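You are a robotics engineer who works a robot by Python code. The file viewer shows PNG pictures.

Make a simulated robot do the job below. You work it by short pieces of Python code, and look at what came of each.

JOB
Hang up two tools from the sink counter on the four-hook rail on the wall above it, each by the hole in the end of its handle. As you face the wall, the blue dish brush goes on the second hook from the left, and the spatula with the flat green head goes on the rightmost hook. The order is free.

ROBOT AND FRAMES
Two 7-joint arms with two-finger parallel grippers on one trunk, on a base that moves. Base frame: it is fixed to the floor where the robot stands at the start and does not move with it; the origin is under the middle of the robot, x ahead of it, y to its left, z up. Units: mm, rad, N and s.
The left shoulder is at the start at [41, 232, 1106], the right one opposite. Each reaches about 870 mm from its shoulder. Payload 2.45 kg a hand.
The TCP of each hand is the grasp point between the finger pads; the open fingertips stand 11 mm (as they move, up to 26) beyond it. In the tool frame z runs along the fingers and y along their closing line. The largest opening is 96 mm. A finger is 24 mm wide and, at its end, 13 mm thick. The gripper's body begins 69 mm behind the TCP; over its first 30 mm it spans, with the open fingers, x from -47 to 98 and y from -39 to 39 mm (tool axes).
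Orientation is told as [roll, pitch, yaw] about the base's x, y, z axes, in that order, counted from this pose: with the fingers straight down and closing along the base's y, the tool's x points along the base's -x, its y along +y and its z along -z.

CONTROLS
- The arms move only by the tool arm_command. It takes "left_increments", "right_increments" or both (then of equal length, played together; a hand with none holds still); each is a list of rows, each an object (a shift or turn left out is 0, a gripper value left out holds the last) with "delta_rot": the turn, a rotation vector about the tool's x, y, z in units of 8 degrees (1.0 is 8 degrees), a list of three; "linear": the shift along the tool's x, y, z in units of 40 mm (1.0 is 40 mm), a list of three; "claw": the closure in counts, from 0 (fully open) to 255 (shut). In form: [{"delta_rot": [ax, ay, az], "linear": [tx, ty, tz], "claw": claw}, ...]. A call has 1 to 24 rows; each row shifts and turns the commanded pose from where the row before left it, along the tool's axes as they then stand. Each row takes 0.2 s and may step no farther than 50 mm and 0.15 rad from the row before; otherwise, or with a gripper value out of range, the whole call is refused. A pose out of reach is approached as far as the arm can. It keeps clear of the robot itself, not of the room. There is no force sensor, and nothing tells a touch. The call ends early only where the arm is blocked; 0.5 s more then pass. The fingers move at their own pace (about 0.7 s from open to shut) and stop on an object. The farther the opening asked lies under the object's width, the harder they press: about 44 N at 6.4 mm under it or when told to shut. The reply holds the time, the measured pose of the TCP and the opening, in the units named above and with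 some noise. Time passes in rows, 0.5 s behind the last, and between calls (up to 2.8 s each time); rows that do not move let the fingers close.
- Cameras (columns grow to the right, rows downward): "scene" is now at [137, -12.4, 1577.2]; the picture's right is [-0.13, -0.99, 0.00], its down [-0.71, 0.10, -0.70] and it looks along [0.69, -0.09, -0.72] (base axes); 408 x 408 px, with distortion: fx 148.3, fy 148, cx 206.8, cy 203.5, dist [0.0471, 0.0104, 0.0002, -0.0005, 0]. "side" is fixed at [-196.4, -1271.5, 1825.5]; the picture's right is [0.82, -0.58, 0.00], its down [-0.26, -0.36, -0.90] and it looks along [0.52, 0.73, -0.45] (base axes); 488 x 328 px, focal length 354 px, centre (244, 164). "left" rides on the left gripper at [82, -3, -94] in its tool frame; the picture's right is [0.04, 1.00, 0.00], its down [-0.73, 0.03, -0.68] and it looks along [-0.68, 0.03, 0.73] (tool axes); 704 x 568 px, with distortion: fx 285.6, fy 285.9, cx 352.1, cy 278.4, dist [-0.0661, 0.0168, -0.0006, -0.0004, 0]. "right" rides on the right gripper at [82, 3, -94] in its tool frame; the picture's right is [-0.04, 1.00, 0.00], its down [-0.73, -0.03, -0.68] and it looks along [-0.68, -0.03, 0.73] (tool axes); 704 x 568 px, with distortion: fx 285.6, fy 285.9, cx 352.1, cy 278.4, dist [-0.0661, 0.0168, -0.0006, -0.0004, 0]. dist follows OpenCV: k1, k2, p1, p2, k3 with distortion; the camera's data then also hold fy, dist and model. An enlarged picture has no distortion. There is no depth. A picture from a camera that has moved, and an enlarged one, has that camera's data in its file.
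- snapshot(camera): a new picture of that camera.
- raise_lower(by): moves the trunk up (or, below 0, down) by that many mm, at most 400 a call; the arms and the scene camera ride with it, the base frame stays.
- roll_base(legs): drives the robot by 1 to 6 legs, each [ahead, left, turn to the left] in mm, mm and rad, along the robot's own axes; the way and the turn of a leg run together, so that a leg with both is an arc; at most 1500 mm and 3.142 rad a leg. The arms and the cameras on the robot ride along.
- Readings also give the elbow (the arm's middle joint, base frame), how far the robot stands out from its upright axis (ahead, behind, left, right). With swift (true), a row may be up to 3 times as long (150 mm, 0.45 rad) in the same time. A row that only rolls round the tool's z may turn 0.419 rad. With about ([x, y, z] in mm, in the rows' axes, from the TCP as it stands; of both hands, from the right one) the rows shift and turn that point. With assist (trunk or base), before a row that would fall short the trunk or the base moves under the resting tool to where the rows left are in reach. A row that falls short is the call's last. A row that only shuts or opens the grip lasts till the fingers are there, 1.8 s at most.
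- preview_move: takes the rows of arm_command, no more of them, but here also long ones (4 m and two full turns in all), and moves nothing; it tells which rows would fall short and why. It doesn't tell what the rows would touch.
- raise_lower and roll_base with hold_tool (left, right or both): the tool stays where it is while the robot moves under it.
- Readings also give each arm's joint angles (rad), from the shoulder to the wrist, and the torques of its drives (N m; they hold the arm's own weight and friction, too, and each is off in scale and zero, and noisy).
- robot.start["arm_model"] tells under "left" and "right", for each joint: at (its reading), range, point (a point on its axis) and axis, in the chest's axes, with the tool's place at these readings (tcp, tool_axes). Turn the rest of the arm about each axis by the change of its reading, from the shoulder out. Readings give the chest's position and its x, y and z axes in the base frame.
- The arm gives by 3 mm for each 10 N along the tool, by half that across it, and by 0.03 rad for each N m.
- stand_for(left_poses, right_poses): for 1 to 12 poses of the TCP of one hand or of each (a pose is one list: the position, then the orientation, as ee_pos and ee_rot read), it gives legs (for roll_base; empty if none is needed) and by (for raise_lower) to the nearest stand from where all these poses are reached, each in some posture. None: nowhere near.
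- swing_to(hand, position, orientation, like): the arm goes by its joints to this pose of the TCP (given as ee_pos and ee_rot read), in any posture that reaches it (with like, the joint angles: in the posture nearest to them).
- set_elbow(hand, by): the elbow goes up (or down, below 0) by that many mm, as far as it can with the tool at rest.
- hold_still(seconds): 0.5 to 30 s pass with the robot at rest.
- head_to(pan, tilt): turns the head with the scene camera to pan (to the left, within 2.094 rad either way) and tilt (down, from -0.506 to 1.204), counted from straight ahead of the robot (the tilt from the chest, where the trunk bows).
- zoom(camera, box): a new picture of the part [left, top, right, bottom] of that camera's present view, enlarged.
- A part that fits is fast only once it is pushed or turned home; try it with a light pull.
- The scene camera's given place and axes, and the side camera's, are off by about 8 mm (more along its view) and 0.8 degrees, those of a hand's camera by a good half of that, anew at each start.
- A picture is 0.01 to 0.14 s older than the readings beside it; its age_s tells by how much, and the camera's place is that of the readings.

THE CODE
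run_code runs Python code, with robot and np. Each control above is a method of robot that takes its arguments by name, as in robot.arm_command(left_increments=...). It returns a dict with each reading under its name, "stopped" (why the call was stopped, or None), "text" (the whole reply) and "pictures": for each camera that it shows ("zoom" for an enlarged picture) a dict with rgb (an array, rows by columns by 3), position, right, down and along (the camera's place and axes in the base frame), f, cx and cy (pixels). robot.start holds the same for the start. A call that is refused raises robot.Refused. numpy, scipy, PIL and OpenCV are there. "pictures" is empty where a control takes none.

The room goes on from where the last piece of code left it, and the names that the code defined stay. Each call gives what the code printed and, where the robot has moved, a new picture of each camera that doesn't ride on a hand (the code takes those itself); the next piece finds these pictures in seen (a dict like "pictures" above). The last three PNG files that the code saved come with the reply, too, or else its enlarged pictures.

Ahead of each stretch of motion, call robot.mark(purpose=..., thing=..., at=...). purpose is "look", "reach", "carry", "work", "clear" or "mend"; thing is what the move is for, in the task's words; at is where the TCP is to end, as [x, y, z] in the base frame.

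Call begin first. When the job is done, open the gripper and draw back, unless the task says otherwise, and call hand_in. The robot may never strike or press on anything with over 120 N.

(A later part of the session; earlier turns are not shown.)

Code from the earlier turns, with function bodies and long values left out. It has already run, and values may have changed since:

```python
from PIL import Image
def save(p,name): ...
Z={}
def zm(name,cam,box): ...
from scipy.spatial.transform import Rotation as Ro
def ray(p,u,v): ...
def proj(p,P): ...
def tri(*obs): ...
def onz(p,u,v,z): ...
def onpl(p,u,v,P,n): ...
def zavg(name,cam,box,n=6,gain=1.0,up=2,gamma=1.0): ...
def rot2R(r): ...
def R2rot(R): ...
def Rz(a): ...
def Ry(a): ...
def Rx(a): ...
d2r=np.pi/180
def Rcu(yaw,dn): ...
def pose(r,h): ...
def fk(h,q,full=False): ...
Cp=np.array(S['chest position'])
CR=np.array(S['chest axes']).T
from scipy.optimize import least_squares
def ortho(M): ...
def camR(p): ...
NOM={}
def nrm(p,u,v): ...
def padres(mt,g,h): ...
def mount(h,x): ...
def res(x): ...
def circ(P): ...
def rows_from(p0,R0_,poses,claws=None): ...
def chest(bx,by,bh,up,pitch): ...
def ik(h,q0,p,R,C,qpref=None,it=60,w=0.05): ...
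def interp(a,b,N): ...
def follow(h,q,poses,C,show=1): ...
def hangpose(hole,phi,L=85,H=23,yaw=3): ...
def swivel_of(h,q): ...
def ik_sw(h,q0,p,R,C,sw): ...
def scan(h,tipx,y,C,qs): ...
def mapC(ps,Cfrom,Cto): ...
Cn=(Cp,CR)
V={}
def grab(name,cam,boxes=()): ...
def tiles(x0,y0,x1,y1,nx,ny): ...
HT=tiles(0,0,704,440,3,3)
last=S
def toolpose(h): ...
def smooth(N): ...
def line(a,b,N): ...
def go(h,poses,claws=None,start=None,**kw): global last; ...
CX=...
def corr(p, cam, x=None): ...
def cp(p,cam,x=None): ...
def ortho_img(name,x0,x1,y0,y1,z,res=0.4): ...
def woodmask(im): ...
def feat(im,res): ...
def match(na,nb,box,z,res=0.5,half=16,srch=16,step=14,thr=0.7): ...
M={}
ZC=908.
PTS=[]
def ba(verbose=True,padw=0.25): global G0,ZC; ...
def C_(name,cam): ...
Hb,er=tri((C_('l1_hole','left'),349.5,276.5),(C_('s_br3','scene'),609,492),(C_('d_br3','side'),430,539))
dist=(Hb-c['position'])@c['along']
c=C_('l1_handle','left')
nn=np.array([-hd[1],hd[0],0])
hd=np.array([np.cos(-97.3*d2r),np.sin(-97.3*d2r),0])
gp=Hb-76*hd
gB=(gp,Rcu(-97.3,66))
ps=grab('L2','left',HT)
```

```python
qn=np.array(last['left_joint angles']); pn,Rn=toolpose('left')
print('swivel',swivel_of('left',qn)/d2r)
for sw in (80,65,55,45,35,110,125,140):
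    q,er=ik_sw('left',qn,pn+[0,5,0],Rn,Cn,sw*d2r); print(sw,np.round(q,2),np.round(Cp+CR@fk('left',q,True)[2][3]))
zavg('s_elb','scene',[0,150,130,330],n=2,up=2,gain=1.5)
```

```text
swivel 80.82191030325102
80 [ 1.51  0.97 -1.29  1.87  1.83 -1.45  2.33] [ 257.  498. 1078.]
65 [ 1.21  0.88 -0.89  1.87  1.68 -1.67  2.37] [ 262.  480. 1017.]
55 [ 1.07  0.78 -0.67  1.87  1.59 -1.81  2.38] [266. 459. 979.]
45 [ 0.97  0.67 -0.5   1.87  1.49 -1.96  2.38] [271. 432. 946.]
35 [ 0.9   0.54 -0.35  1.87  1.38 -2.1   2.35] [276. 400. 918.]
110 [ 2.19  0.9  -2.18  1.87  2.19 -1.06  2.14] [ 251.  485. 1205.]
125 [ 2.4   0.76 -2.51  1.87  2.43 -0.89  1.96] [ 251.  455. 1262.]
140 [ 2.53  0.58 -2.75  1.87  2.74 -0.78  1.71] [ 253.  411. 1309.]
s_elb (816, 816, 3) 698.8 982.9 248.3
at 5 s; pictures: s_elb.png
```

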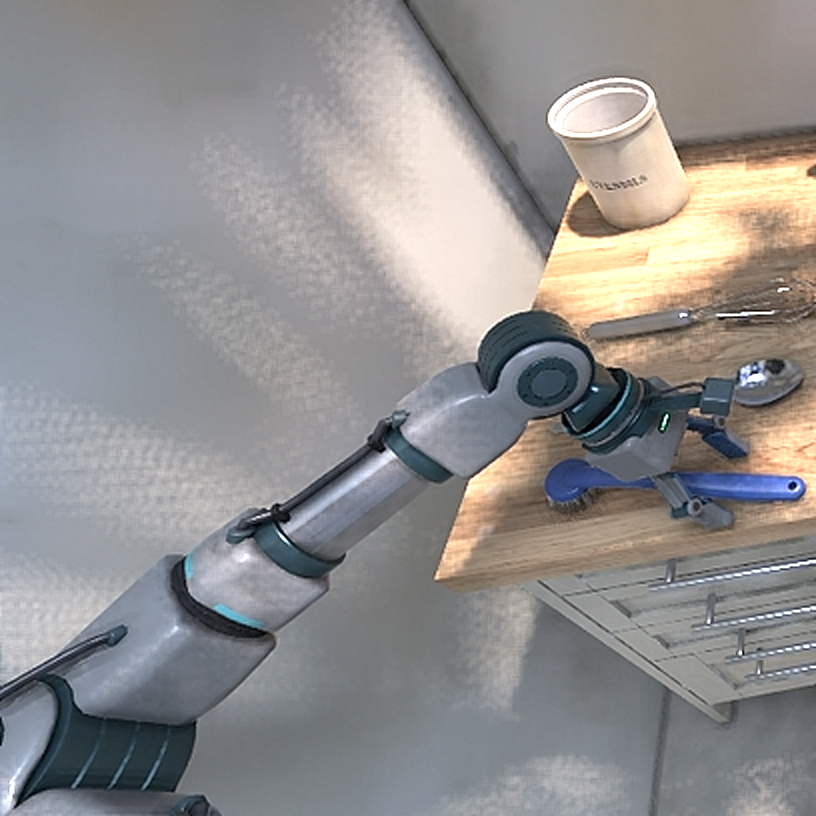

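```python
robot.mark(purpose='mend',thing='left elbow off the wall',at=[float(a) for a in gp])
r=robot.set_elbow(hand='left',by=-115); last=r; print(r['text']); print(toolpose('left')[0])
ps=grab('L3','left',HT); save(ps[0],'L3.png')
```

```text
t: 6.3
left_ee_pos: [464.3, 180.5, 941.1]
left_ee_rot: [-0.003, 0.422, 1.441]
left_finger_gap: 58.7
left_joint angles: [1.504, 0.972, -1.297, 1.897, 1.827, -1.424, 2.351]
left_joint torques: [17.07, 2.39, 7.9, 0.24, 0.29, 0.42, -0.03]
left_elbow: [253.8, 499.1, 1082.3]
left hand out of reach, approached as far as the arm can: row 1
right_ee_pos: [385.3, -238.4, 998.5]
right_ee_rot: [0.003, 0.0, 0.001]
right_finger_gap: 96.1
right_joint angles: [1.419, 0.923, -0.939, 2.19, -1.44, 2.012, -1.894]
right_joint torques: [13.87, 2.89, 8.24, -2.31, 0.1, 0.0, 0.03]
right_elbow: [263.6, -489.9, 1069.6]
trunk travel left (down, up): [-278.0, 289.0]
robot x, y, heading: [-1.6, -1.6, -0.001]
stands out: [530.0, 276.0, 566.0, 575.0]
chest position: [22.1, -8.3, 1108.1]
chest axes: [[0.9952, 0.0013, -0.0983], [-0.0005, 1.0, 0.0076], [0.0983, -0.0076, 0.9951]]
head pan, tilt: [-0.133, 0.796]
stopped (left hand): the arm was blocked; the commanded pose is now the measured one
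[463.648 180.31  942.287]
at 6 s; pictures: scene, side, L3.png
```

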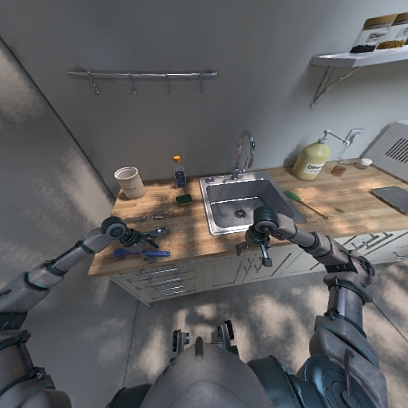

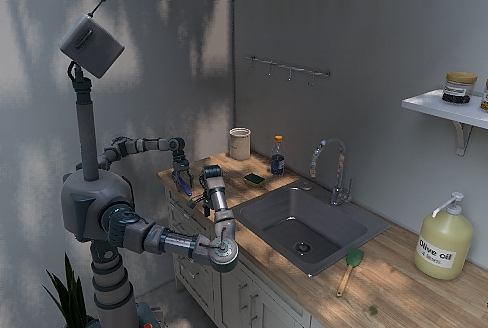

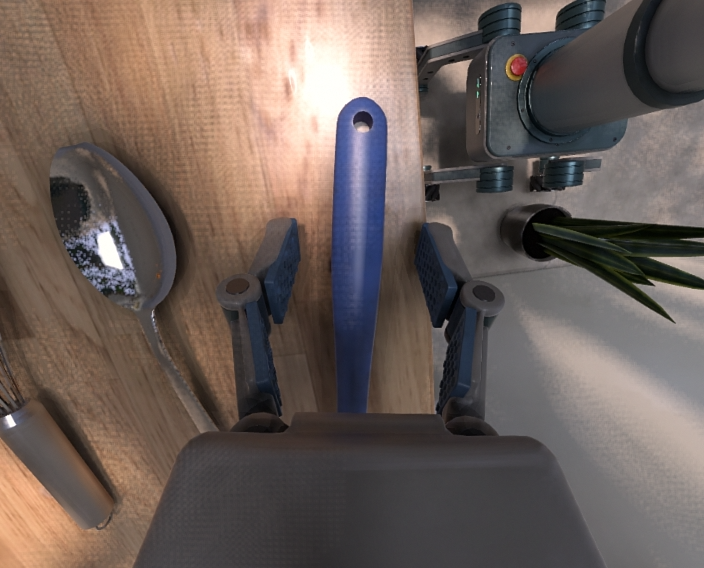

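```python
pn,Rn=toolpose('left')
robot.mark(purpose='mend',thing='left elbow off the wall',at=[float(a) for a in pn])
r=robot.roll_base(legs=[[0,-90,0]],hold_tool='left'); last=r; print(r['text']); print(toolpose('left')[0])
ps=grab('L4','left',HT); save(ps[0],'L4.png')
```

```text
t: 9.1
left_ee_pos: [465.2, 179.8, 944.0]
left_ee_rot: [-0.004, 0.422, 1.439]
left_finger_gap: 58.7
left_joint angles: [1.504, 0.969, -1.292, 1.894, 1.826, -1.433, 2.353]
left_joint torques: [16.45, 1.87, 7.47, 0.61, 0.34, 0.51, -0.04]
left_elbow: [256.0, 497.7, 1081.7]
right_ee_pos: [385.8, -240.3, 998.1]
right_ee_rot: [0.001, 0.0, -0.001]
right_finger_gap: 96.1
right_joint angles: [1.415, 0.934, -0.935, 2.192, -1.44, 2.009, -1.901]
right_joint torques: [12.8, 2.94, 7.99, -2.06, 0.11, 0.04, -0.09]
right_elbow: [260.2, -495.4, 1067.1]
trunk travel left (down, up): [-278.0, 289.0]
robot x, y, heading: [1.8, -3.3, -0.002]
stands out: [531.0, 275.0, 569.0, 574.0]
chest position: [23.1, -6.1, 1110.7]
chest axes: [[0.9952, 0.0008, -0.0983], [-0.0004, 1.0, 0.0039], [0.0983, -0.0038, 0.9951]]
head pan, tilt: [-0.133, 0.794]
stopped in leg 1: the robot was blocked; the commanded pose is now the measured one
[464.47  179.911 943.428]
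at 9 s; pictures: scene, side, L4.png
```

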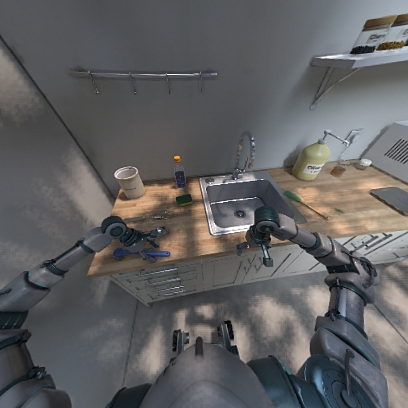

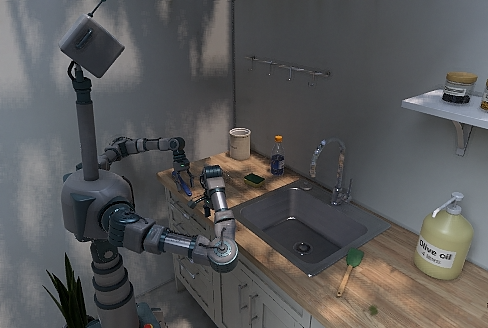

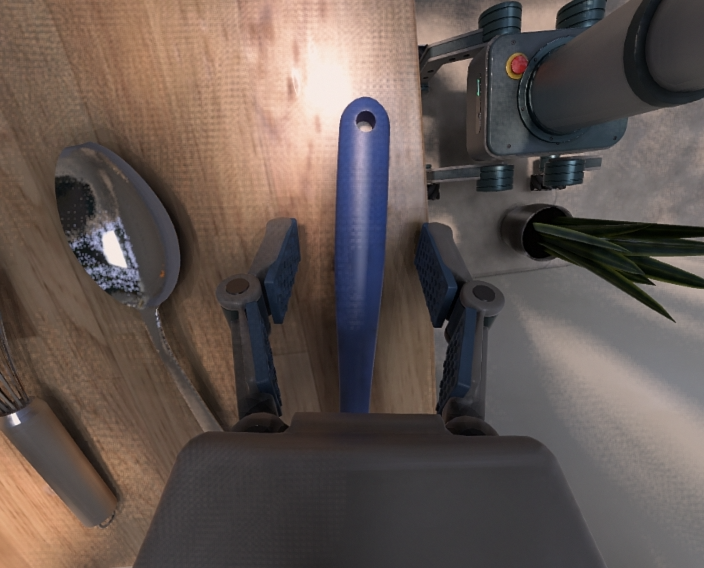

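```python
p=zavg('l4_floor','left',[410,0,704,330],n=2,up=1,gain=1.5)
zavg('d_elb','side',[70,110,200,200],n=2,up=2,gain=1.5)
c=cp(V['L4']['pics'][0],'left')
for u,v in [(472,276),(520,270),(560,265)]: print(onz(c,u,v,0))
c=C_('s_elb','scene')
for u,v in [(667,690),(655,810)]: print(onz(c,u,v,0))
for u,v in [(435,580),(578,180)]: print('counter corner',onz(c,u,v,ZC))
```

```text
l4_floor (570, 704, 3) 462.2 79.8 479.7
d_elb (656, 976, 3) 2581.2 1282.9 394.1
[ 22.049 525.834   0.   ]
[-171.884  519.937    0.   ]
[-336.341  515.072    0.   ]
[528.121 551.908   0.   ]
[342.305 540.365   0.   ]
counter corner [416.849 440.04  907.986]
counter corner [979.206 458.349 907.986]
at 9 s; pictures: l4_floor.png, d_elb.png
```

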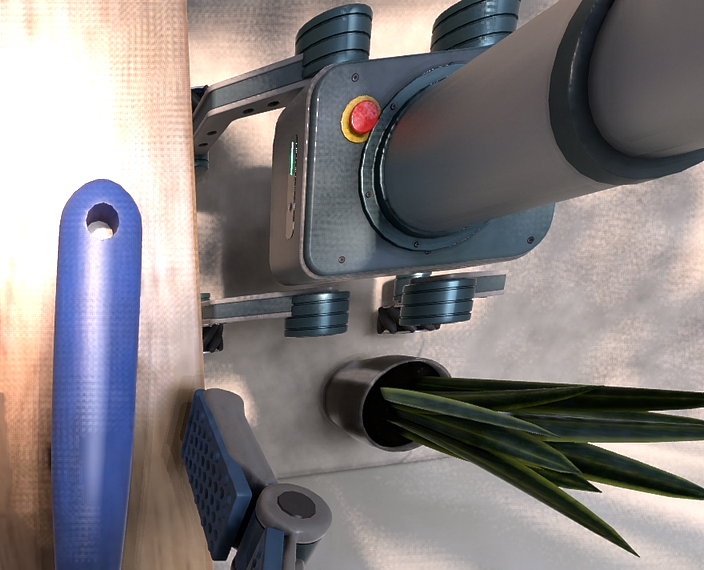

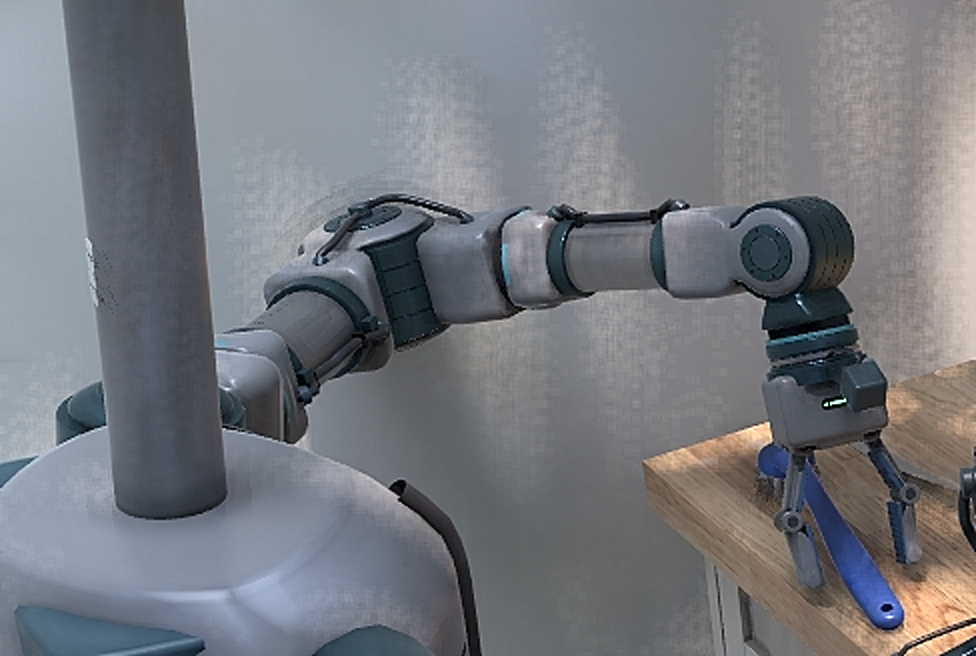

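```python
pn,Rn=toolpose('left')
gp=np.array([462.8,178.0,938.5]); Rg=Rcu(-97.3,66)
robot.mark(purpose='reach',thing='blue dish brush',at=[float(a) for a in gp])
go('left',line((pn,Rn),(gp,Rg),2)+[(gp,Rg)],claws=[120,140,255])
print(last['left_joint torques'])
ps=grab('L5','left',[(310,70,428,165)]); save(ps[0],'L5.png')
if last['stopped'] is None and 15<last['left_finger_gap']<28:
    pn,Rn=toolpose('left'); tgt=np.array([495,110,1020.])
    robot.mark(purpose='carry',thing='blue dish brush',at=[float(a) for a in tgt])
    go('left',[(pn+d,Rn) for d in np.array([[0,-4,7],[1,-16,24],[10,-35,47],[23,-55,68],[32,-68,81.5]])])
    print(last['text'])
    ps=grab('L6','left',HT+[(310,70,428,165)]); save(ps[0],'L6.png')
```

```text
stopped None t 10.6 pos [464.146 177.895 939.069] read [463.8, 178.1, 939.1] err [ 1.346 -0.105  0.569] [ 0.004 -0.001  0.002] gap 25.2 q [1.501, 0.962, -1.297, 1.904, 1.813, -1.429, 2.367] chest [24.0, -5.4, 1109.8]
[14.93, 1.73, 5.24, 0.79, 0.22, 0.25, -0.06]
stopped None t 12.6 pos [ 496.737  112.48  1020.914] read [497.1, 111.4, 1021.2] err [0.592 2.585 0.345] [-0.007  0.002 -0.   ] gap 25.2 q [1.651, 0.724, -1.246, 1.73, 1.869, -1.55, 2.487] chest [24.6, -3.7, 1110.1]
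t: 12.6
left_ee_pos: [497.1, 111.4, 1021.2]
left_ee_rot: [0.002, 0.418, 1.442]
left_finger_gap: 25.2
left_joint angles: [1.651, 0.724, -1.246, 1.73, 1.869, -1.55, 2.487]
left_joint torques: [20.02, 0.27, 7.95, -0.91, 0.45, 0.34, -0.07]
left_elbow: [316.8, 435.2, 1116.3]
right_ee_pos: [386.7, -239.6, 998.4]
right_ee_rot: [-0.001, 0.002, 0.0]
right_finger_gap: 96.1
right_joint angles: [1.414, 0.939, -0.932, 2.196, -1.438, 2.005, -1.904]
right_joint torques: [13.53, 3.21, 7.76, -2.08, 0.11, 0.1, 0.04]
right_elbow: [258.4, -497.0, 1072.4]
left joints allow a turn about the tool's z of: [5.411, -0.524]
trunk travel left (down, up): [-278.0, 289.0]
robot x, y, heading: [0.3, -3.7, -0.002]
stands out: [561.0, 275.0, 514.0, 572.0]
chest position: [24.6, -3.7, 1110.1]
chest axes: [[0.9949, 0.0007, -0.1004], [-0.0006, 1.0, 0.0004], [0.1004, -0.0003, 0.9949]]
head pan, tilt: [-0.133, 0.796]
at 13 s; pictures: scene, side, L5.png, L6.png
```

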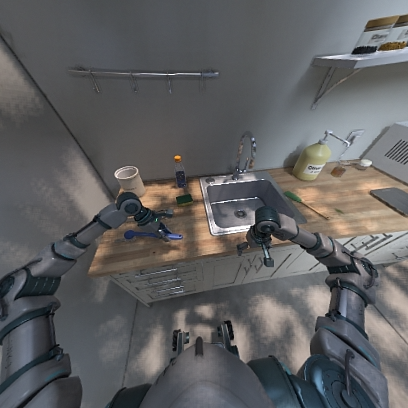

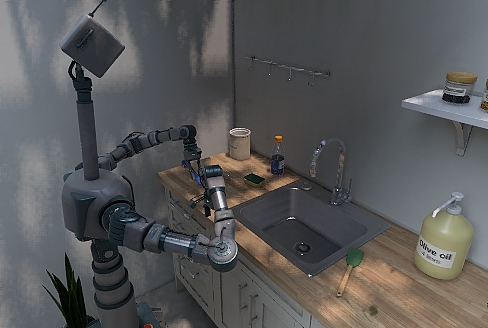

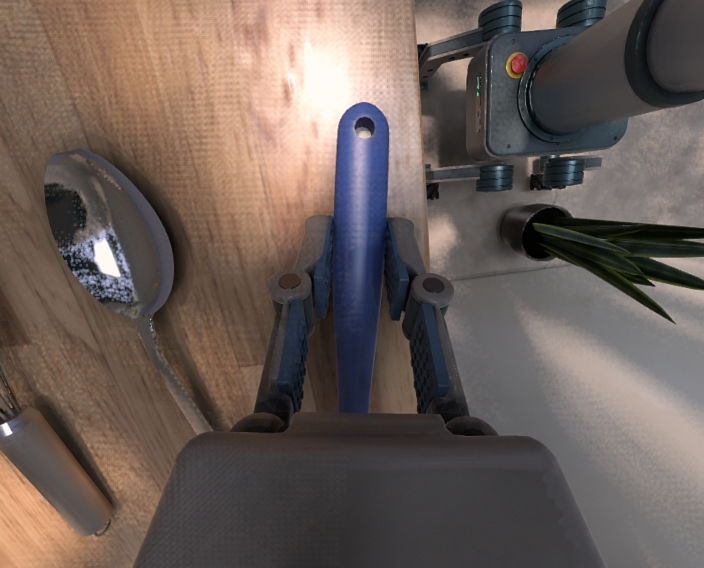

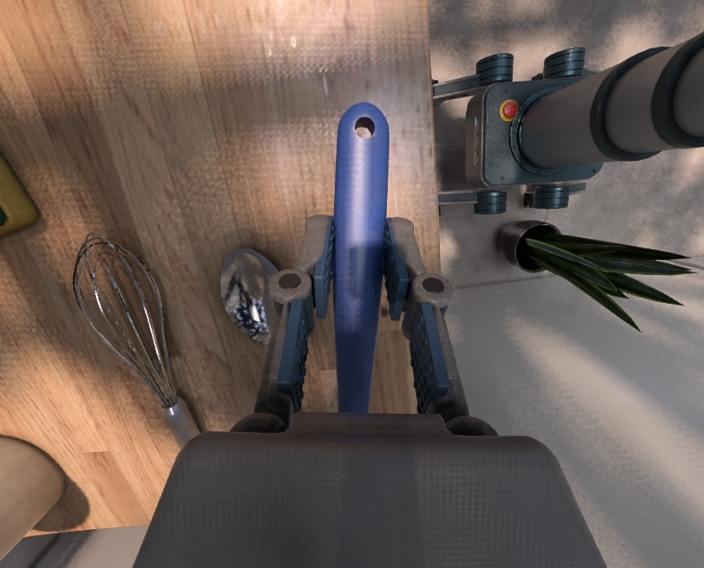

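```python
M['L0','L6']=match('L0','L6',(425,750,-60,330),ZC,thr=0.65,half=13,step=11,srch=8)
M['L1','L6']=match('L1','L6',(425,750,-60,330),ZC,thr=0.65,half=13,step=11,srch=8)
M['L6','S1']=match('L6','S1',(425,1000,-200,430),ZC,thr=0.65,half=20,step=16,srch=10,res=0.8)
M['L6','D1']=match('L6','D1',(425,1000,-200,430),ZC,thr=0.6,half=22,step=16,srch=10,res=0.8)
M['L6','R0']=match('L6','R0',(425,800,-200,200),ZC,thr=0.65,half=18,step=16,srch=10,res=0.8)
del M['L1','L2'],M['L0','L2']   # L2 was taken under load
def addpt(*obs):
    o=[]
    for view,p,u,v,sg in obs:
        x=nrm(p,u,v); r=np.r_[x,1]; o.append((view,r/np.linalg.norm(r),sg))
    PTS.append(o)
addpt(('L1',Z['l1_hole'],349.5,276.5,0.3),('S1',Z['s_br3'],609,492,0.7),('D1',Z['d_br3'],430,539,0.7))
addpt(('S0',Z['s_sp2'],585,539,0.7),('D0',Z['d_sp2'],438.5,520,0.7))
addpt(('S0',Z['s_h12'],123,257,1),('D0',Z['d_h12'],219,120,1))
addpt(('S0',Z['s_h12'],583,247,1),('D0',Z['d_h12'],439,167,1))
addpt(('S0',Z['s_h4'],200,97,1),('D0',Z['d_h34'],541,199,1))
addpt(('S0',Z['s_h4'],216,263,1),('D0',Z['d_h34'],466,329,1))
addpt(('S0',Z['s_h12'],607,428,1),('D0',Z['d_h12'],374,285,1))
ba()
for nm in ('L6','L0'):
    c=cp(V[nm]['pics'][0],'left')
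    print(nm,[onz(c,u,v,ZC) for u,v in ([(429,10),(437,180),(443,300)] if nm=='L6' else [(20,62),(350,59),(690,63)])])
print('low handle',tri((C_('s_base','scene'),140,217),(C_('right0','right'),608,92)),tri((C_('s_base','scene'),302,190),(C_('right0','right'),510,97)))
print('cabinet foot',tri((C_('s_base','scene'),403,191),(C_('right0','right'),427,97)),tri((C_('s_base','scene'),610,151),(C_('right0','right'),313,105)))
print('wheels',onz(C_('s_base','scene'),255,385,75),onz(C_('s_base','scene'),532,342,75))
Image.fromarray(V['L6']['pics'][-1]['rgb']).save('l6h.png')
```

```text
L0 L6 59 median shift [ 1.489 -0.263  0.   ]
L1 L6 118 median shift [ 1.497 -0.789  0.   ]
L6 S1 110 median shift [-1.793 -0.056  0.   ]
L6 D1 87 median shift [-2.314 -0.596  0.   ]
L6 R0 71 median shift [-1.51   1.035  0.   ]
left [-0.442 -1.545  2.544] [8.1 8.7 3. ] sd [0.3 0.3 0.7] [0.8 0.9 1.1]
right [-4.082  2.444  2.684] [12.6 -4.  -1. ] sd [0.4 0.3 0.7] [1.2 0.9 1. ]
scene [ 6.895 11.585 -3.267] [-2.8 -5.9 -6.1] sd [1.1 2.1 1.3] [2.5 1.3 1.1]
side [ 6.382 -2.144  1.586] [ 2.6 -3.2  0.9] sd [3.7 2.8 3.3] [1.4 1.9 1.8]
zc 905.8414031622993 0.581152176078575 pad [ 12.428  11.91   11.601 -30.886  16.233  58.197 -36.593]
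L0 L1 105 med abs [0.445 0.24 ] med [0.445 0.023]
L1 S1 5 med abs [0.248 0.15 ] med [-0.248  0.128]
L0 S1 26 med abs [0.053 0.321] med [ 0.053 -0.321]
L0 D1 2 med abs [0.396 0.465] med [-0.396 -0.465]
S1 D1 48 med abs [0.267 0.594] med [ 0.254 -0.187]
R0 L1 67 med abs [0.247 0.359] med [ 0.247 -0.09 ]
R0 S1 31 med abs [0.123 0.313] med [-0.002  0.037]
L0 L6 59 med abs [0.308 0.176] med [-0.306 -0.072]
L1 L6 118 med abs [0.693 0.391] med [-0.693  0.21 ]
L6 S1 110 med abs [0.563 0.4  ] med [-0.043 -0.05 ]
L6 D1 87 med abs [0.373 0.898] med [0.245 0.635]
L6 R0 71 med abs [0.326 0.472] med [ 0.308 -0.374]
pt [456.562 116.94  919.789] [('L1', 0.12), ('S1', 0.14), ('D1', 0.56)]
pt [ 566.945 -745.967  917.791] [('S0', 0.07), ('D0', 0.07)]
pt [1008.323  342.76  1487.024] [('S0', 0.24), ('D0', 0.24)]
pt [1014.801  191.476 1487.249] [('S0', 0.31), ('D0', 0.31)]
pt [1024.942 -112.024 1486.925] [('S0', 0.28), ('D0', 0.28)]
pt [ 988.836 -113.416 1442.213] [('S0', 0.56), ('D0', 0.56)]
pt [ 980.766  191.824 1440.943] [('S0', 0.23), ('D0', 0.23)]
L6 [array([432.635, -35.441, 905.841]), array([429.119,  76.74 , 905.841]), array([423.99 , 178.189, 905.841])]
L0 [array([430.621,  -4.492, 905.841]), array([425.14 , 173.5  , 905.841]), array([417.165, 354.846, 905.841])]
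low handle (array([424.904, 288.771, 410.401]), [2.8, 2.8]) (array([434.292,  92.127, 395.374]), [3.4, 3.4])
cabinet foot (array([472.801, -38.084, 169.202]), [3.6, 3.6]) (array([ 477.932, -356.37 ,  201.053]), [2.1, 2.1])
wheels [276.842 193.626  75.   ] [ 275.778 -204.078   75.   ]
at 13 s; pictures: l6h.png
```

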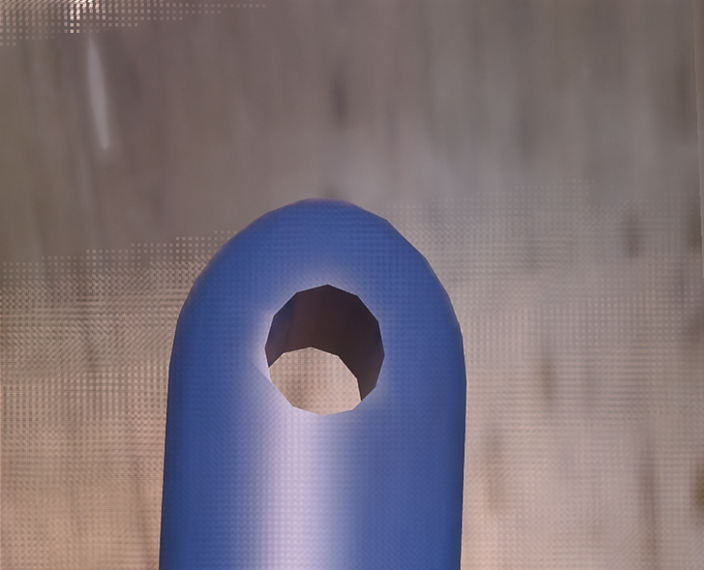

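```python
wa=2.1*d2r; n=np.array([np.cos(wa),np.sin(wa),0]); e=np.array([-n[1],n[0],0])
pn,Rn=toolpose('left')
robot.mark(purpose='carry',thing='blue dish brush',at=[float(pn[0]+155),float(pn[1]-68),float(pn[2]+250)])
r=robot.raise_lower(by=250); last=r; print(r['text'])
if r['stopped'] is None:
    r=robot.roll_base(legs=[[160,-88,0.039]]); last=r; print(r['text'])
```

```text
t: 16.3
left_ee_pos: [496.0, 110.6, 1268.7]
left_ee_rot: [0.003, 0.421, 1.443]
left_finger_gap: 25.2
left_joint angles: [1.374, 0.618, -0.981, 1.644, 1.717, -1.73, 2.477]
left_joint torques: [21.22, 1.48, 7.94, 0.89, 0.38, 0.42, -0.05]
left_elbow: [312.2, 406.0, 1319.3]
right_ee_pos: [387.2, -239.4, 1247.3]
right_ee_rot: [-0.001, 0.004, 0.002]
right_finger_gap: 96.1
right_joint angles: [1.318, 0.909, -0.941, 2.128, -1.478, 2.014, -1.953]
right_joint torques: [15.2, 2.97, 7.7, -1.71, 0.1, 0.16, 0.03]
right_elbow: [250.5, -491.3, 1319.0]
trunk travel left (down, up): [-528.0, 39.0]
robot x, y, heading: [0.2, -3.7, -0.002]
stands out: [562.0, 275.0, 491.0, 566.0]
chest position: [6.7, -4.8, 1358.0]
chest axes: [[1.0, 0.0007, -0.0052], [-0.0007, 1.0, 0.0005], [0.0052, -0.0005, 1.0]]
head pan, tilt: [-0.133, 0.796]
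t: 18.4
left_ee_pos: [652.3, 43.8, 1269.0]
left_ee_rot: [0.0, 0.418, 1.479]
left_finger_gap: 25.2
left_joint angles: [1.375, 0.62, -0.981, 1.649, 1.716, -1.728, 2.478]
left_joint torques: [20.69, 1.84, 7.91, 1.06, 0.26, 0.43, 0.05]
left_elbow: [454.4, 332.9, 1316.3]
right_ee_pos: [555.6, -310.7, 1247.7]
right_ee_rot: [-0.001, 0.004, 0.038]
right_finger_gap: 96.1
right_joint angles: [1.318, 0.911, -0.941, 2.128, -1.477, 2.014, -1.953]
right_joint torques: [14.73, 3.41, 8.9, -1.16, 0.21, 0.08, 0.11]
right_elbow: [429.2, -564.7, 1320.3]
trunk travel left (down, up): [-526.0, 41.0]
robot x, y, heading: [161.0, -91.3, 0.038]
stands out: [561.0, 307.0, 491.0, 567.0]
chest position: [166.0, -88.1, 1357.1]
chest axes: [[0.9992, 0.0384, -0.0051], [-0.0384, 0.9993, 0.0011], [0.0051, -0.0009, 1.0]]
head pan, tilt: [-0.133, 0.796]
at 18 s; pictures: scene, side
```

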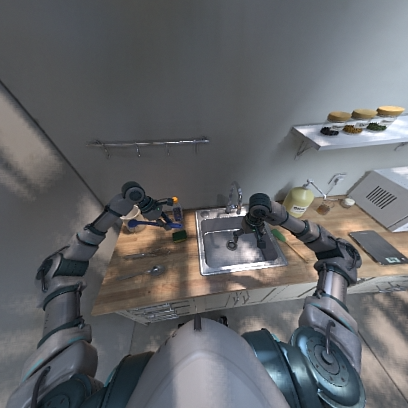

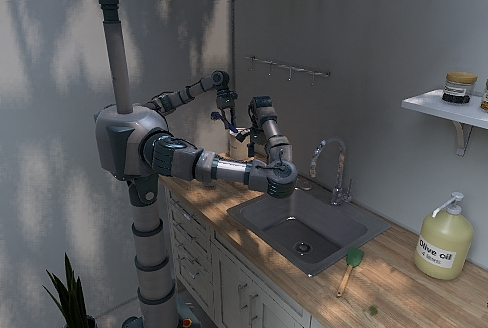

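```python
def to_tool(p,h):
    q=dict(p); t,R=mount(h,CX[h]); q.update(position=t,right=R[:,0],down=R[:,1],along=R[:,2]); return q
def tp_of(p,h):
    R=camR(p)@NOM[h][1].T; return p['position']-R@NOM[h][0],R
p5,R5=tp_of(V['L5']['pics'][0],'left')
Hb=np.array([456.5,117.2,920.])
print('hole in tool by world',R5.T@(Hb-p5))
h6=to_tool(V['L6']['pics'][-1],'left')
o,d=ray(h6,325,350); a=ray(h6,265,348)[1]; b=ray(h6,384,355)[1]; ang=np.arccos(a@b)
c=C_('l1_hole','left'); a=ray(c,307,276)[1]; b=ray(c,392,277)[1]; D=np.arccos(a@b)*np.linalg.norm(Hb-c['position']); print('D',D)
print('by size',o+d*D/ang, D/ang)
# thickness and axis
def f(x):
    ax=np.array([x[0],x[1],-1.]); ax/=np.linalg.norm(ax); out=[]
    for c,tv,bv in [(C_('l1_hole','left'),(349,233),(343,268)),(C_('l2_hole','left'),(355,203),(338,282)),(cp(V['L5']['pics'][1],'left'),(328,284),(310,347))]:
        o,d=ray(c,*tv); T=o+d*np.linalg.norm(Hb+[0,-4.4,-0.8]-o); out+=list(proj(c,T+ax*x[2])-bv)
    return out
s=least_squares(f,[0,0.15,9]); print(s.x,s.fun)
ax=np.array([s.x[0],s.x[1],-1.]); ax/=np.linalg.norm(ax); print('axis in tool',R5.T@ax)
save(V['L5']['pics'][1],'l5h.png')
zavg('s_held','scene',[110,180,200,250],n=2,up=2,gain=1.3)
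zavg('d_held','side',[195,95,276,150],n=2,up=2,gain=1.6)
```

```text
hole in tool by world [48.289 -0.002 42.121]
D 8.940979427053612
by size [48.551  0.486 41.604] 136.93374554764952
[ 0.054  0.142 13.039] [-3.299  1.6   -0.885  0.281  3.353 -1.31 ]
axis in tool [-0.532 -0.035  0.846]
s_held (816, 816, 3) 1375.8 878.9 302.5
d_held (656, 976, 3) 4223.6 589.9 823.5
at 18 s; pictures: l5h.png, s_held.png, d_held.png
```

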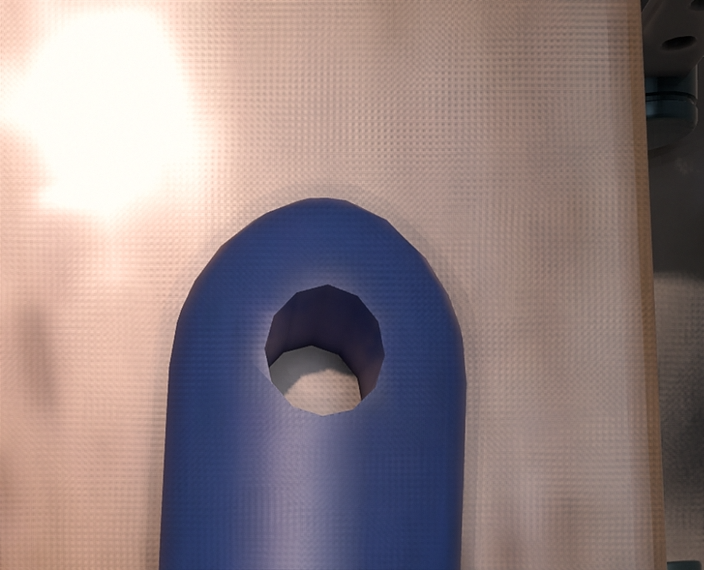

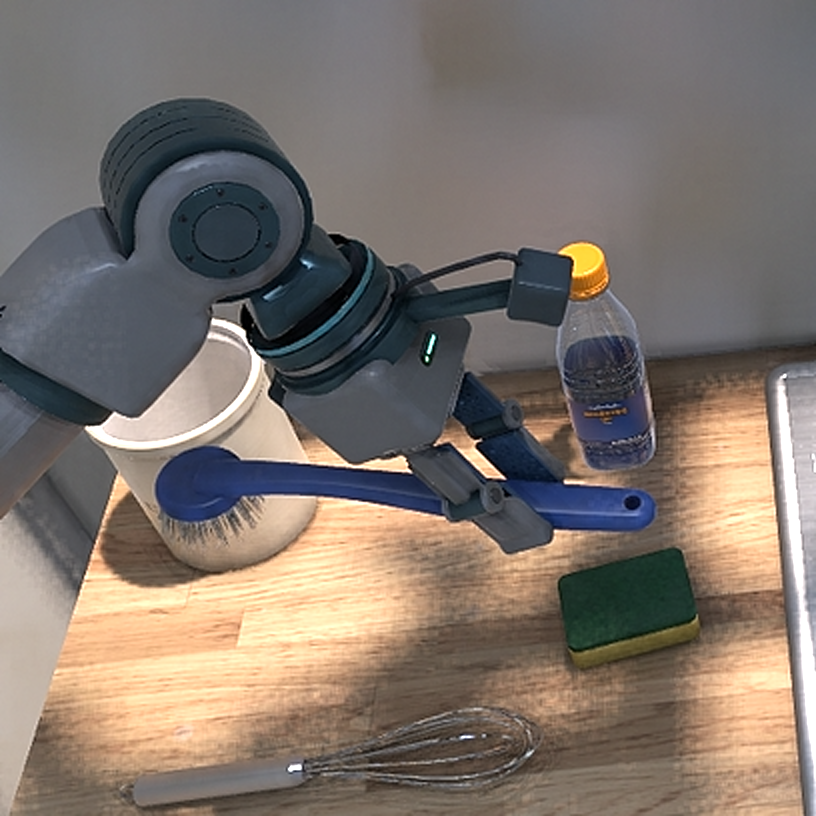

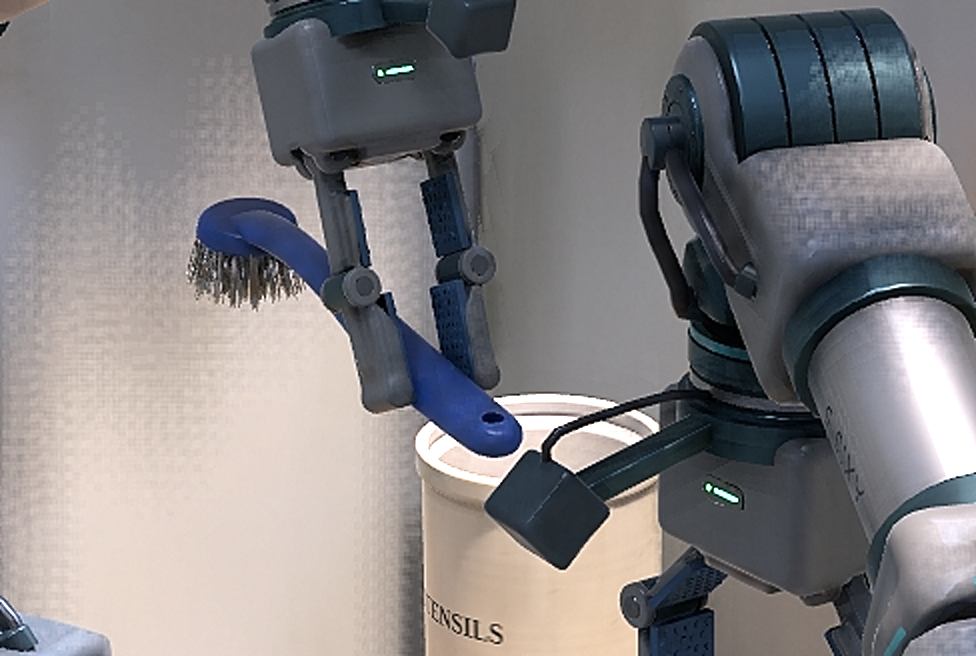

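```python
def mkgrip(top,ax,t):
    a=np.array(ax,float); a/=np.linalg.norm(a); f=np.array([1.,0,0]); f=np.cross([0,1,0],a); f/=np.linalg.norm(f)
    u=-a; s=np.cross(u,f)
    return {'top':np.array(top,float),'mid':np.array(top)+a*t/2,'F':np.column_stack([f,s,u]),'t':t}
GB=mkgrip([48.4,0.3,41.8],[-0.532,-0.03,0.846],13); print(GB)
def hp(G,P,phi,yaw=None):
    W=Rz(wa if yaw is None else yaw)@Ry(-phi*d2r); R=W@G['F'].T
    return np.array(P,float)-R@G['mid'],R
T2=np.array([981.,191.5,1441.])
up=np.array([0,0,1.])
def Cnow(): return np.array(last['chest position']),ortho(np.array(last['chest axes']).T)
tg=hp(GB,T2-45*n-65*e+38*up,12); print(tg[0],R2rot(tg[1]))
qn=np.array(last['left_joint angles'])
for sw in (55,70,85):
    q,er=ik_sw('left',[2,.45,-1.6,1.05,1.4,-1.3,-2.5],*tg,Cnow(),sw*d2r); print(sw,q,er)
qt,_=ik_sw('left',[2,.45,-1.6,1.05,1.4,-1.3,-2.5],*tg,Cnow(),75*d2r)
Cc=Cnow(); headT=GB['top']+GB['F']@np.array([-215,0,-15])
for s in np.linspace(0,1,11):
    T,Rt,pts,_=fk('left',qn+(qt-qn)*s,True); T=Cc[0]+Cc[1]@T; Rt=Cc[1]@Rt
    print(round(s,1),T.round(),'hole',(T+Rt@GB['top']).round(),'head',(T+Rt@headT).round(),'elbow',(Cc[0]+Cc[1]@pts[3]).round())
```

```text
{'top': array([48.4,  0.3, 41.8]), 'mid': array([44.941,  0.105, 47.3  ]), 'F': array([[ 0.847,  0.016,  0.532],
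       [-0.   , -1.   ,  0.03 ],
       [ 0.532, -0.025, -0.846]]), 't': 13}
[ 873.243  123.094 1481.61 ] [ 0.041  0.77  -3.083]
55 [ 1.76   0.275 -0.898  0.906  0.867 -1.55  -2.688] 1.2316074086508404e-15
70 [ 1.859  0.332 -1.165  0.905  1.096 -1.452 -2.622] 7.579122514774402e-16
85 [ 1.972  0.361 -1.441  0.905  1.322 -1.341 -2.58 ] 7.579122514774402e-16
0.0 [ 647.   47. 1271.] hole [ 641.  -14. 1253.] head [ 662.  200. 1268.] elbow [ 457.  335. 1317.]
0.1 [ 677.   46. 1284.] hole [ 653.   -8. 1261.] head [ 749.  182. 1294.] elbow [ 464.  327. 1331.]
0.2 [ 706.   48. 1298.] hole [ 670.    7. 1264.] head [ 819.  144. 1339.] elbow [ 470.  318. 1346.]
0.3 [ 733.   51. 1314.] hole [ 695.   30. 1267.] head [ 859.   93. 1391.] elbow [ 475.  310. 1360.]
0.4 [ 760.   56. 1331.] hole [ 729.   57. 1275.] head [ 868.   37. 1438.] elbow [ 479.  301. 1376.]
0.5 [ 784.   63. 1351.] hole [ 770.   83. 1292.] head [ 849.  -12. 1468.] elbow [ 482.  292. 1392.]
0.6 [ 807.   72. 1373.] hole [ 815.  106. 1319.] head [ 812.  -42. 1475.] elbow [ 484.  283. 1408.]
0.7 [ 828.   83. 1396.] hole [ 858.  122. 1356.] head [ 772.  -45. 1462.] elbow [ 485.  274. 1424.]
0.8 [ 846.   95. 1423.] hole [ 894.  130. 1400.] head [ 740.  -16. 1439.] elbow [ 485.  265. 1440.]
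0.9 [ 861.  108. 1451.] hole [ 921.  129. 1445.] head [ 726.   41. 1422.] elbow [ 483.  255. 1457.]
1.0 [ 873.  123. 1482.] hole [ 937.  125. 1485.] head [ 730.  117. 1426.] elbow [ 481.  246. 1473.]
at 18 s; pictures: none, as the robot has not moved
```

```python
robot.mark(purpose='carry',thing='blue dish brush',at=[float(a) for a in tg[0]])
r=robot.swing_to(hand='left',position=[float(a) for a in tg[0]],orientation=[float(a) for a in R2rot(tg[1])],like=[float(a) for a in qt]); last=r; print(r['text'])
print(toolpose('left')[0])
ps=grab('L7','left',[(310,70,428,165)]); save(ps[0],'L7.png')
zavg('d7','side',[232,42,313,96],n=4,gain=2.2)
```

```text
Traceback (most recent call last):
  File "code34", line 3, in <module>
    r=robot.swing_to(hand='left',position=[float(a) for a in tg[0]],orientation=[float(a) for a in R2rot(tg[1])],like=[float(a) for a in qt]); last=r; print(r['text'])
Refused: it found no way there; nothing moved
at 18 s; pictures: scene, side
```

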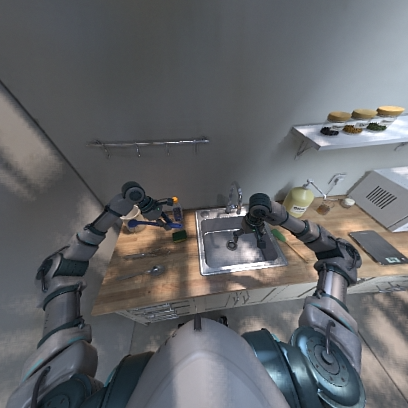

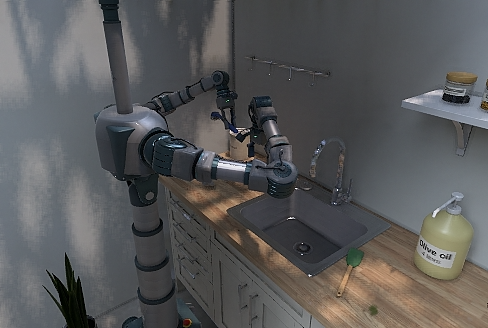

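```python
def jpath(h,qa,qb,start,end,ss):
    Cc=Cnow(); out=[]
    def W(s):
        T,Rt=fk(h,qa+(qb-qa)*s); return Cc[0]+Cc[1]@T,Cc[1]@Rt
    a,b=W(0),W(1)
    ra=Ro.from_matrix(start[1]@a[1].T).as_rotvec(); rb=Ro.from_matrix(end[1]@b[1].T).as_rotvec()
    for s in ss:
        T,Rt=W(s); out.append((T+(start[0]-a[0])*(1-s)+(end[0]-b[0])*s,Ro.from_rotvec(ra*(1-s)+rb*s).as_matrix()@Rt))
    return out
st=toolpose('left')
P=jpath('left',qn,qt,st,tg,np.linspace(0,1,13)[1:])
rest=[hp(GB,T2+x*n+(z-1441)*up,ph) for x,z,ph in [(0,1455,10),(2,1432,15),(5,1425,45),(12,1421,75),(16,1420,88)]]
print(robot.preview_move(left_increments=rows_from(*st,P+rest))['text'])
P=jpath('left',qn,qt,st,tg,np.linspace(0,1,36)[1:])
rw=rows_from(*st,P); print([round(np.linalg.norm(r['delta_rot'])*8*d2r,3) for r in rw])
```

```text
every row is in reach
[np.float64(0.136), np.float64(0.136), np.float64(0.136), np.float64(0.137), np.float64(0.137), np.float64(0.137), np.float64(0.137), np.float64(0.137), np.float64(0.137), np.float64(0.138), np.float64(0.138), np.float64(0.138), np.float64(0.138), np.float64(0.138), np.float64(0.139), np.float64(0.139), np.float64(0.139), np.float64(0.139), np.float64(0.139), np.float64(0.139), np.float64(0.14), np.float64(0.14), np.float64(0.14), np.float64(0.14), np.float64(0.14), np.float64(0.14), np.float64(0.141), np.float64(0.141), np.float64(0.141), np.float64(0.141), np.float64(0.141), np.float64(0.141), np.float64(0.142), np.float64(0.142), np.float64(0.142)]
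at 18 s; pictures: scene, side
```

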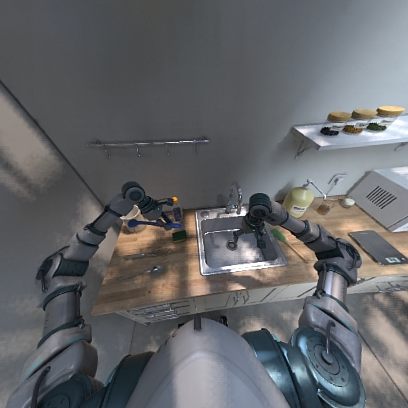

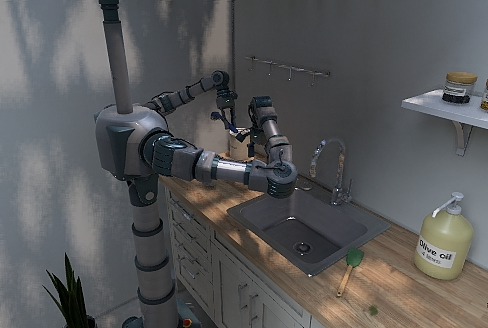

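```python
robot.mark(purpose='carry',thing='blue dish brush',at=[float(a) for a in tg[0]])
def boxat(p,P,w=118,h=95):
    u,v=proj(p,P); H,W=p['rgb'].shape[:2]
    x0=int(np.clip(u-w/2,0,W-w)); y0=int(np.clip(v-h/2,0,H-h)); return [x0,y0,x0+w,y0+h]
r=go('left',P[:24],start=st)
ps=grab('L7','left'); save(ps[0],'L7.png')
T3=T2-151.5*e; T4=T2-303*e
zavg('l7_h3','left',boxat(cp(ps[0],'left'),T3+15*n-5*up),n=3,up=1,gain=2)
if r['stopped'] is None:
    r=go('left',P[24:],start=P[23])
    ps=grab('L8','left',[(310,70,428,165)]); save(ps[0],'L8.png'); print(last['text'])
```

```text
stopped None t 24.2 pos [ 827.245   81.293 1392.948] read [826.1, 82.0, 1392.9] err [1.206 1.054 0.509] [-0.001 -0.002  0.   ] gap 25.2 q [1.689, 0.436, -1.101, 1.176, 1.29, -1.545, -1.004] chest [165.8, -90.1, 1363.6]
l7_h3 (570, 704, 3) 1515.4 -1083.1 429.6
stopped None t 27.0 pos [ 873.203  123.402 1481.33 ] read [873.1, 123.7, 1482.2] err [-0.04   0.308 -0.28 ] [-0.002 -0.003  0.006] gap 25.2 q [1.888, 0.372, -1.255, 0.96, 1.164, -1.422, -2.574] chest [165.8, -90.2, 1363.6]
t: 27.0
left_ee_pos: [873.1, 123.7, 1482.2]
left_ee_rot: [0.042, 0.772, -3.076]
left_finger_gap: 25.2
left_joint angles: [1.888, 0.372, -1.255, 0.96, 1.164, -1.422, -2.574]
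left_joint torques: [23.5, 0.24, 5.26, -0.2, -0.59, 1.06, -0.02]
left_elbow: [475.4, 253.5, 1478.6]
right_ee_pos: [554.8, -308.7, 1248.1]
right_ee_rot: [-0.001, 0.004, 0.038]
right_finger_gap: 96.1
right_joint angles: [1.307, 0.915, -0.946, 2.133, -1.487, 2.005, -1.955]
right_joint torques: [14.22, 2.93, 8.41, -1.54, 0.21, 0.13, -0.05]
right_elbow: [425.0, -568.3, 1322.8]
left joints allow a turn about the tool's z of: [0.349, -6.283]
trunk travel left (down, up): [-531.0, 35.0]
robot x, y, heading: [161.4, -82.4, 0.037]
stands out: [748.0, 307.0, 406.0, 567.0]
chest position: [165.8, -90.2, 1363.6]
chest axes: [[0.9992, 0.0385, -0.0051], [-0.0385, 0.9993, 0.0009], [0.0051, -0.0007, 1.0]]
head pan, tilt: [-0.133, 0.796]
at 27 s; pictures: scene, side, L7.png, l7_h3.png, L8.png
```

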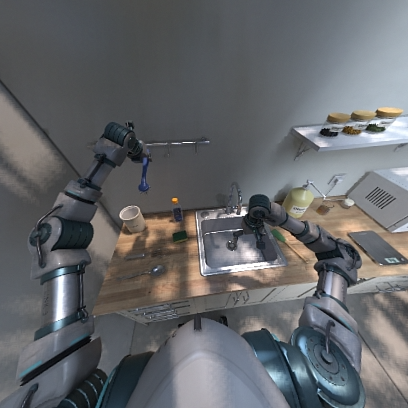

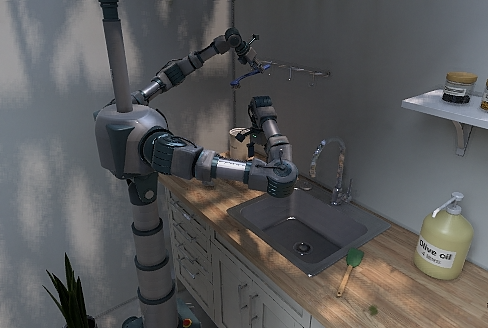

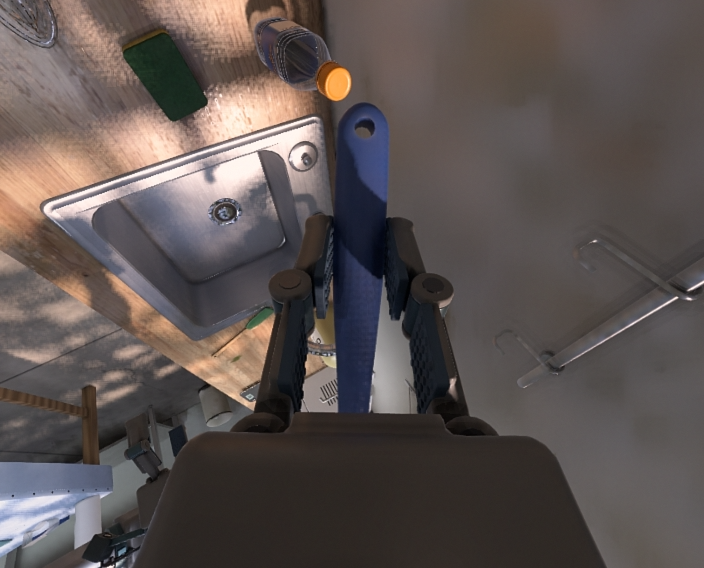

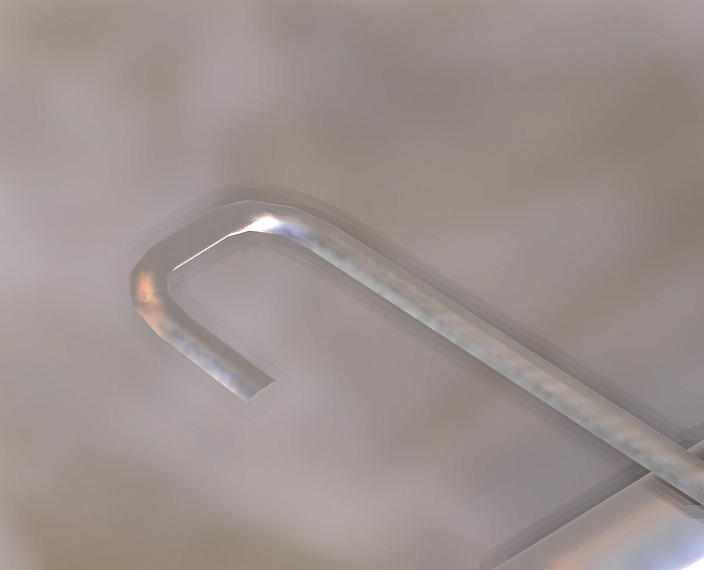

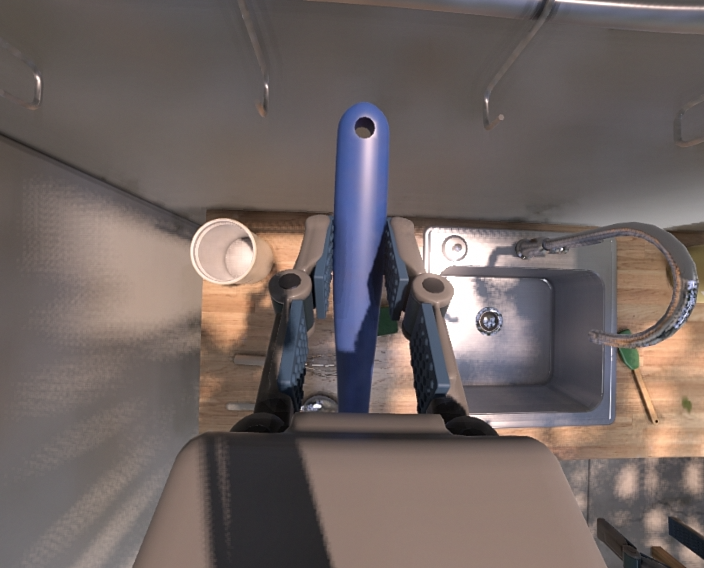

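```python
zavg('l8_h2','left',[203,40,321,135],n=4,up=1,gain=2)
zavg('l8_h3','left',[435,50,553,145],n=4,up=1,gain=2)
zavg('l8_h1','left',[0,40,118,135],n=4,up=1,gain=2)
```

```text
l8_h2 (570, 704, 3) 1550.7 863.4 1359.9
l8_h3 (570, 704, 3) 1536.6 -448.5 1299.9
l8_h1 (570, 704, 3) 1550.2 2038.6 1381.6
at 27 s; pictures: l8_h2.png, l8_h3.png, l8_h1.png
```

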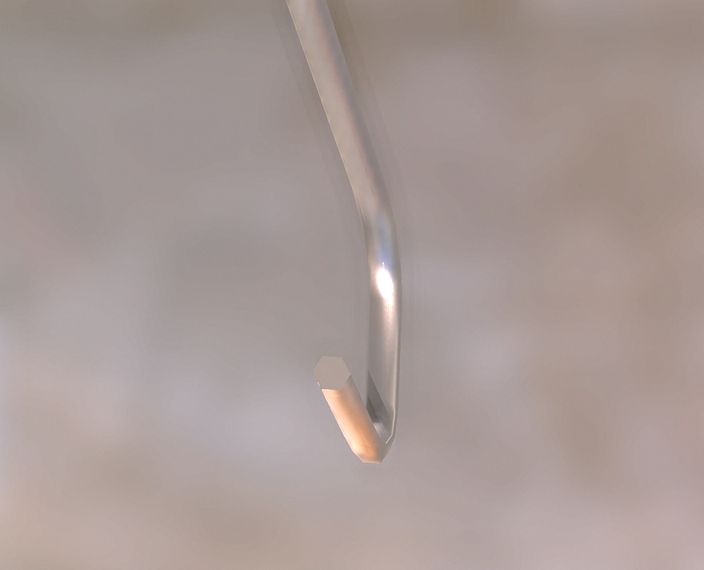

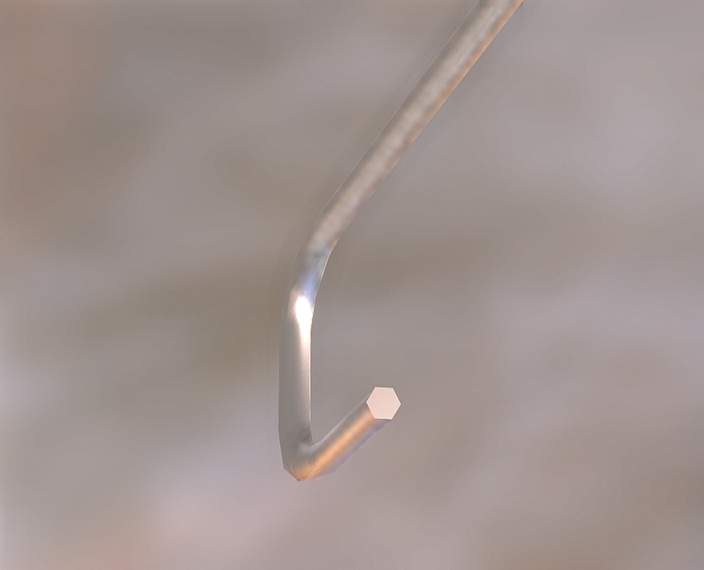

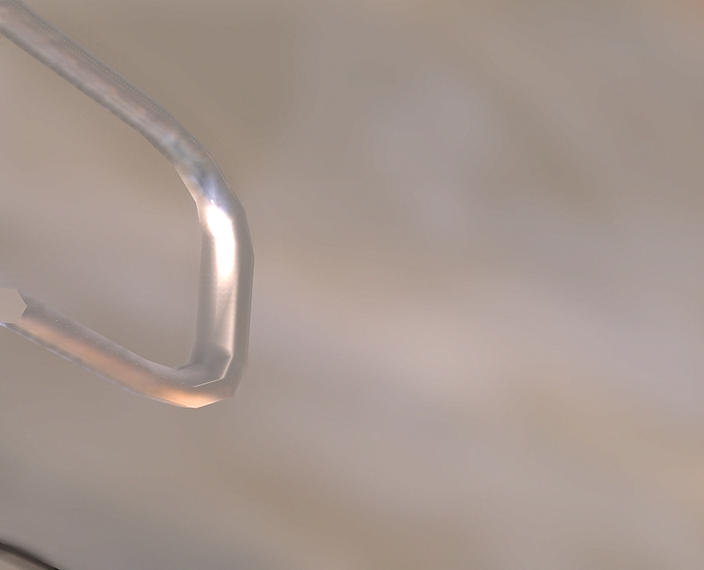

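```python
zavg('l8_h4','left',[586,70,704,165],n=4,up=1,gain=2)
zavg('d8','side',[232,42,313,96],n=6,gain=2.2)
zavg('s8','scene',[110,115,178,183],n=4,gain=1.8)
```

```text
l8_h4 (570, 704, 3) 1529.4 -1314.3 1197.6
d8 (656, 976, 3) 4267.0 145.1 1473.1
s8 (816, 816, 3) 1809.8 1158.1 1061.7
at 27 s; pictures: l8_h4.png, d8.png, s8.png
```

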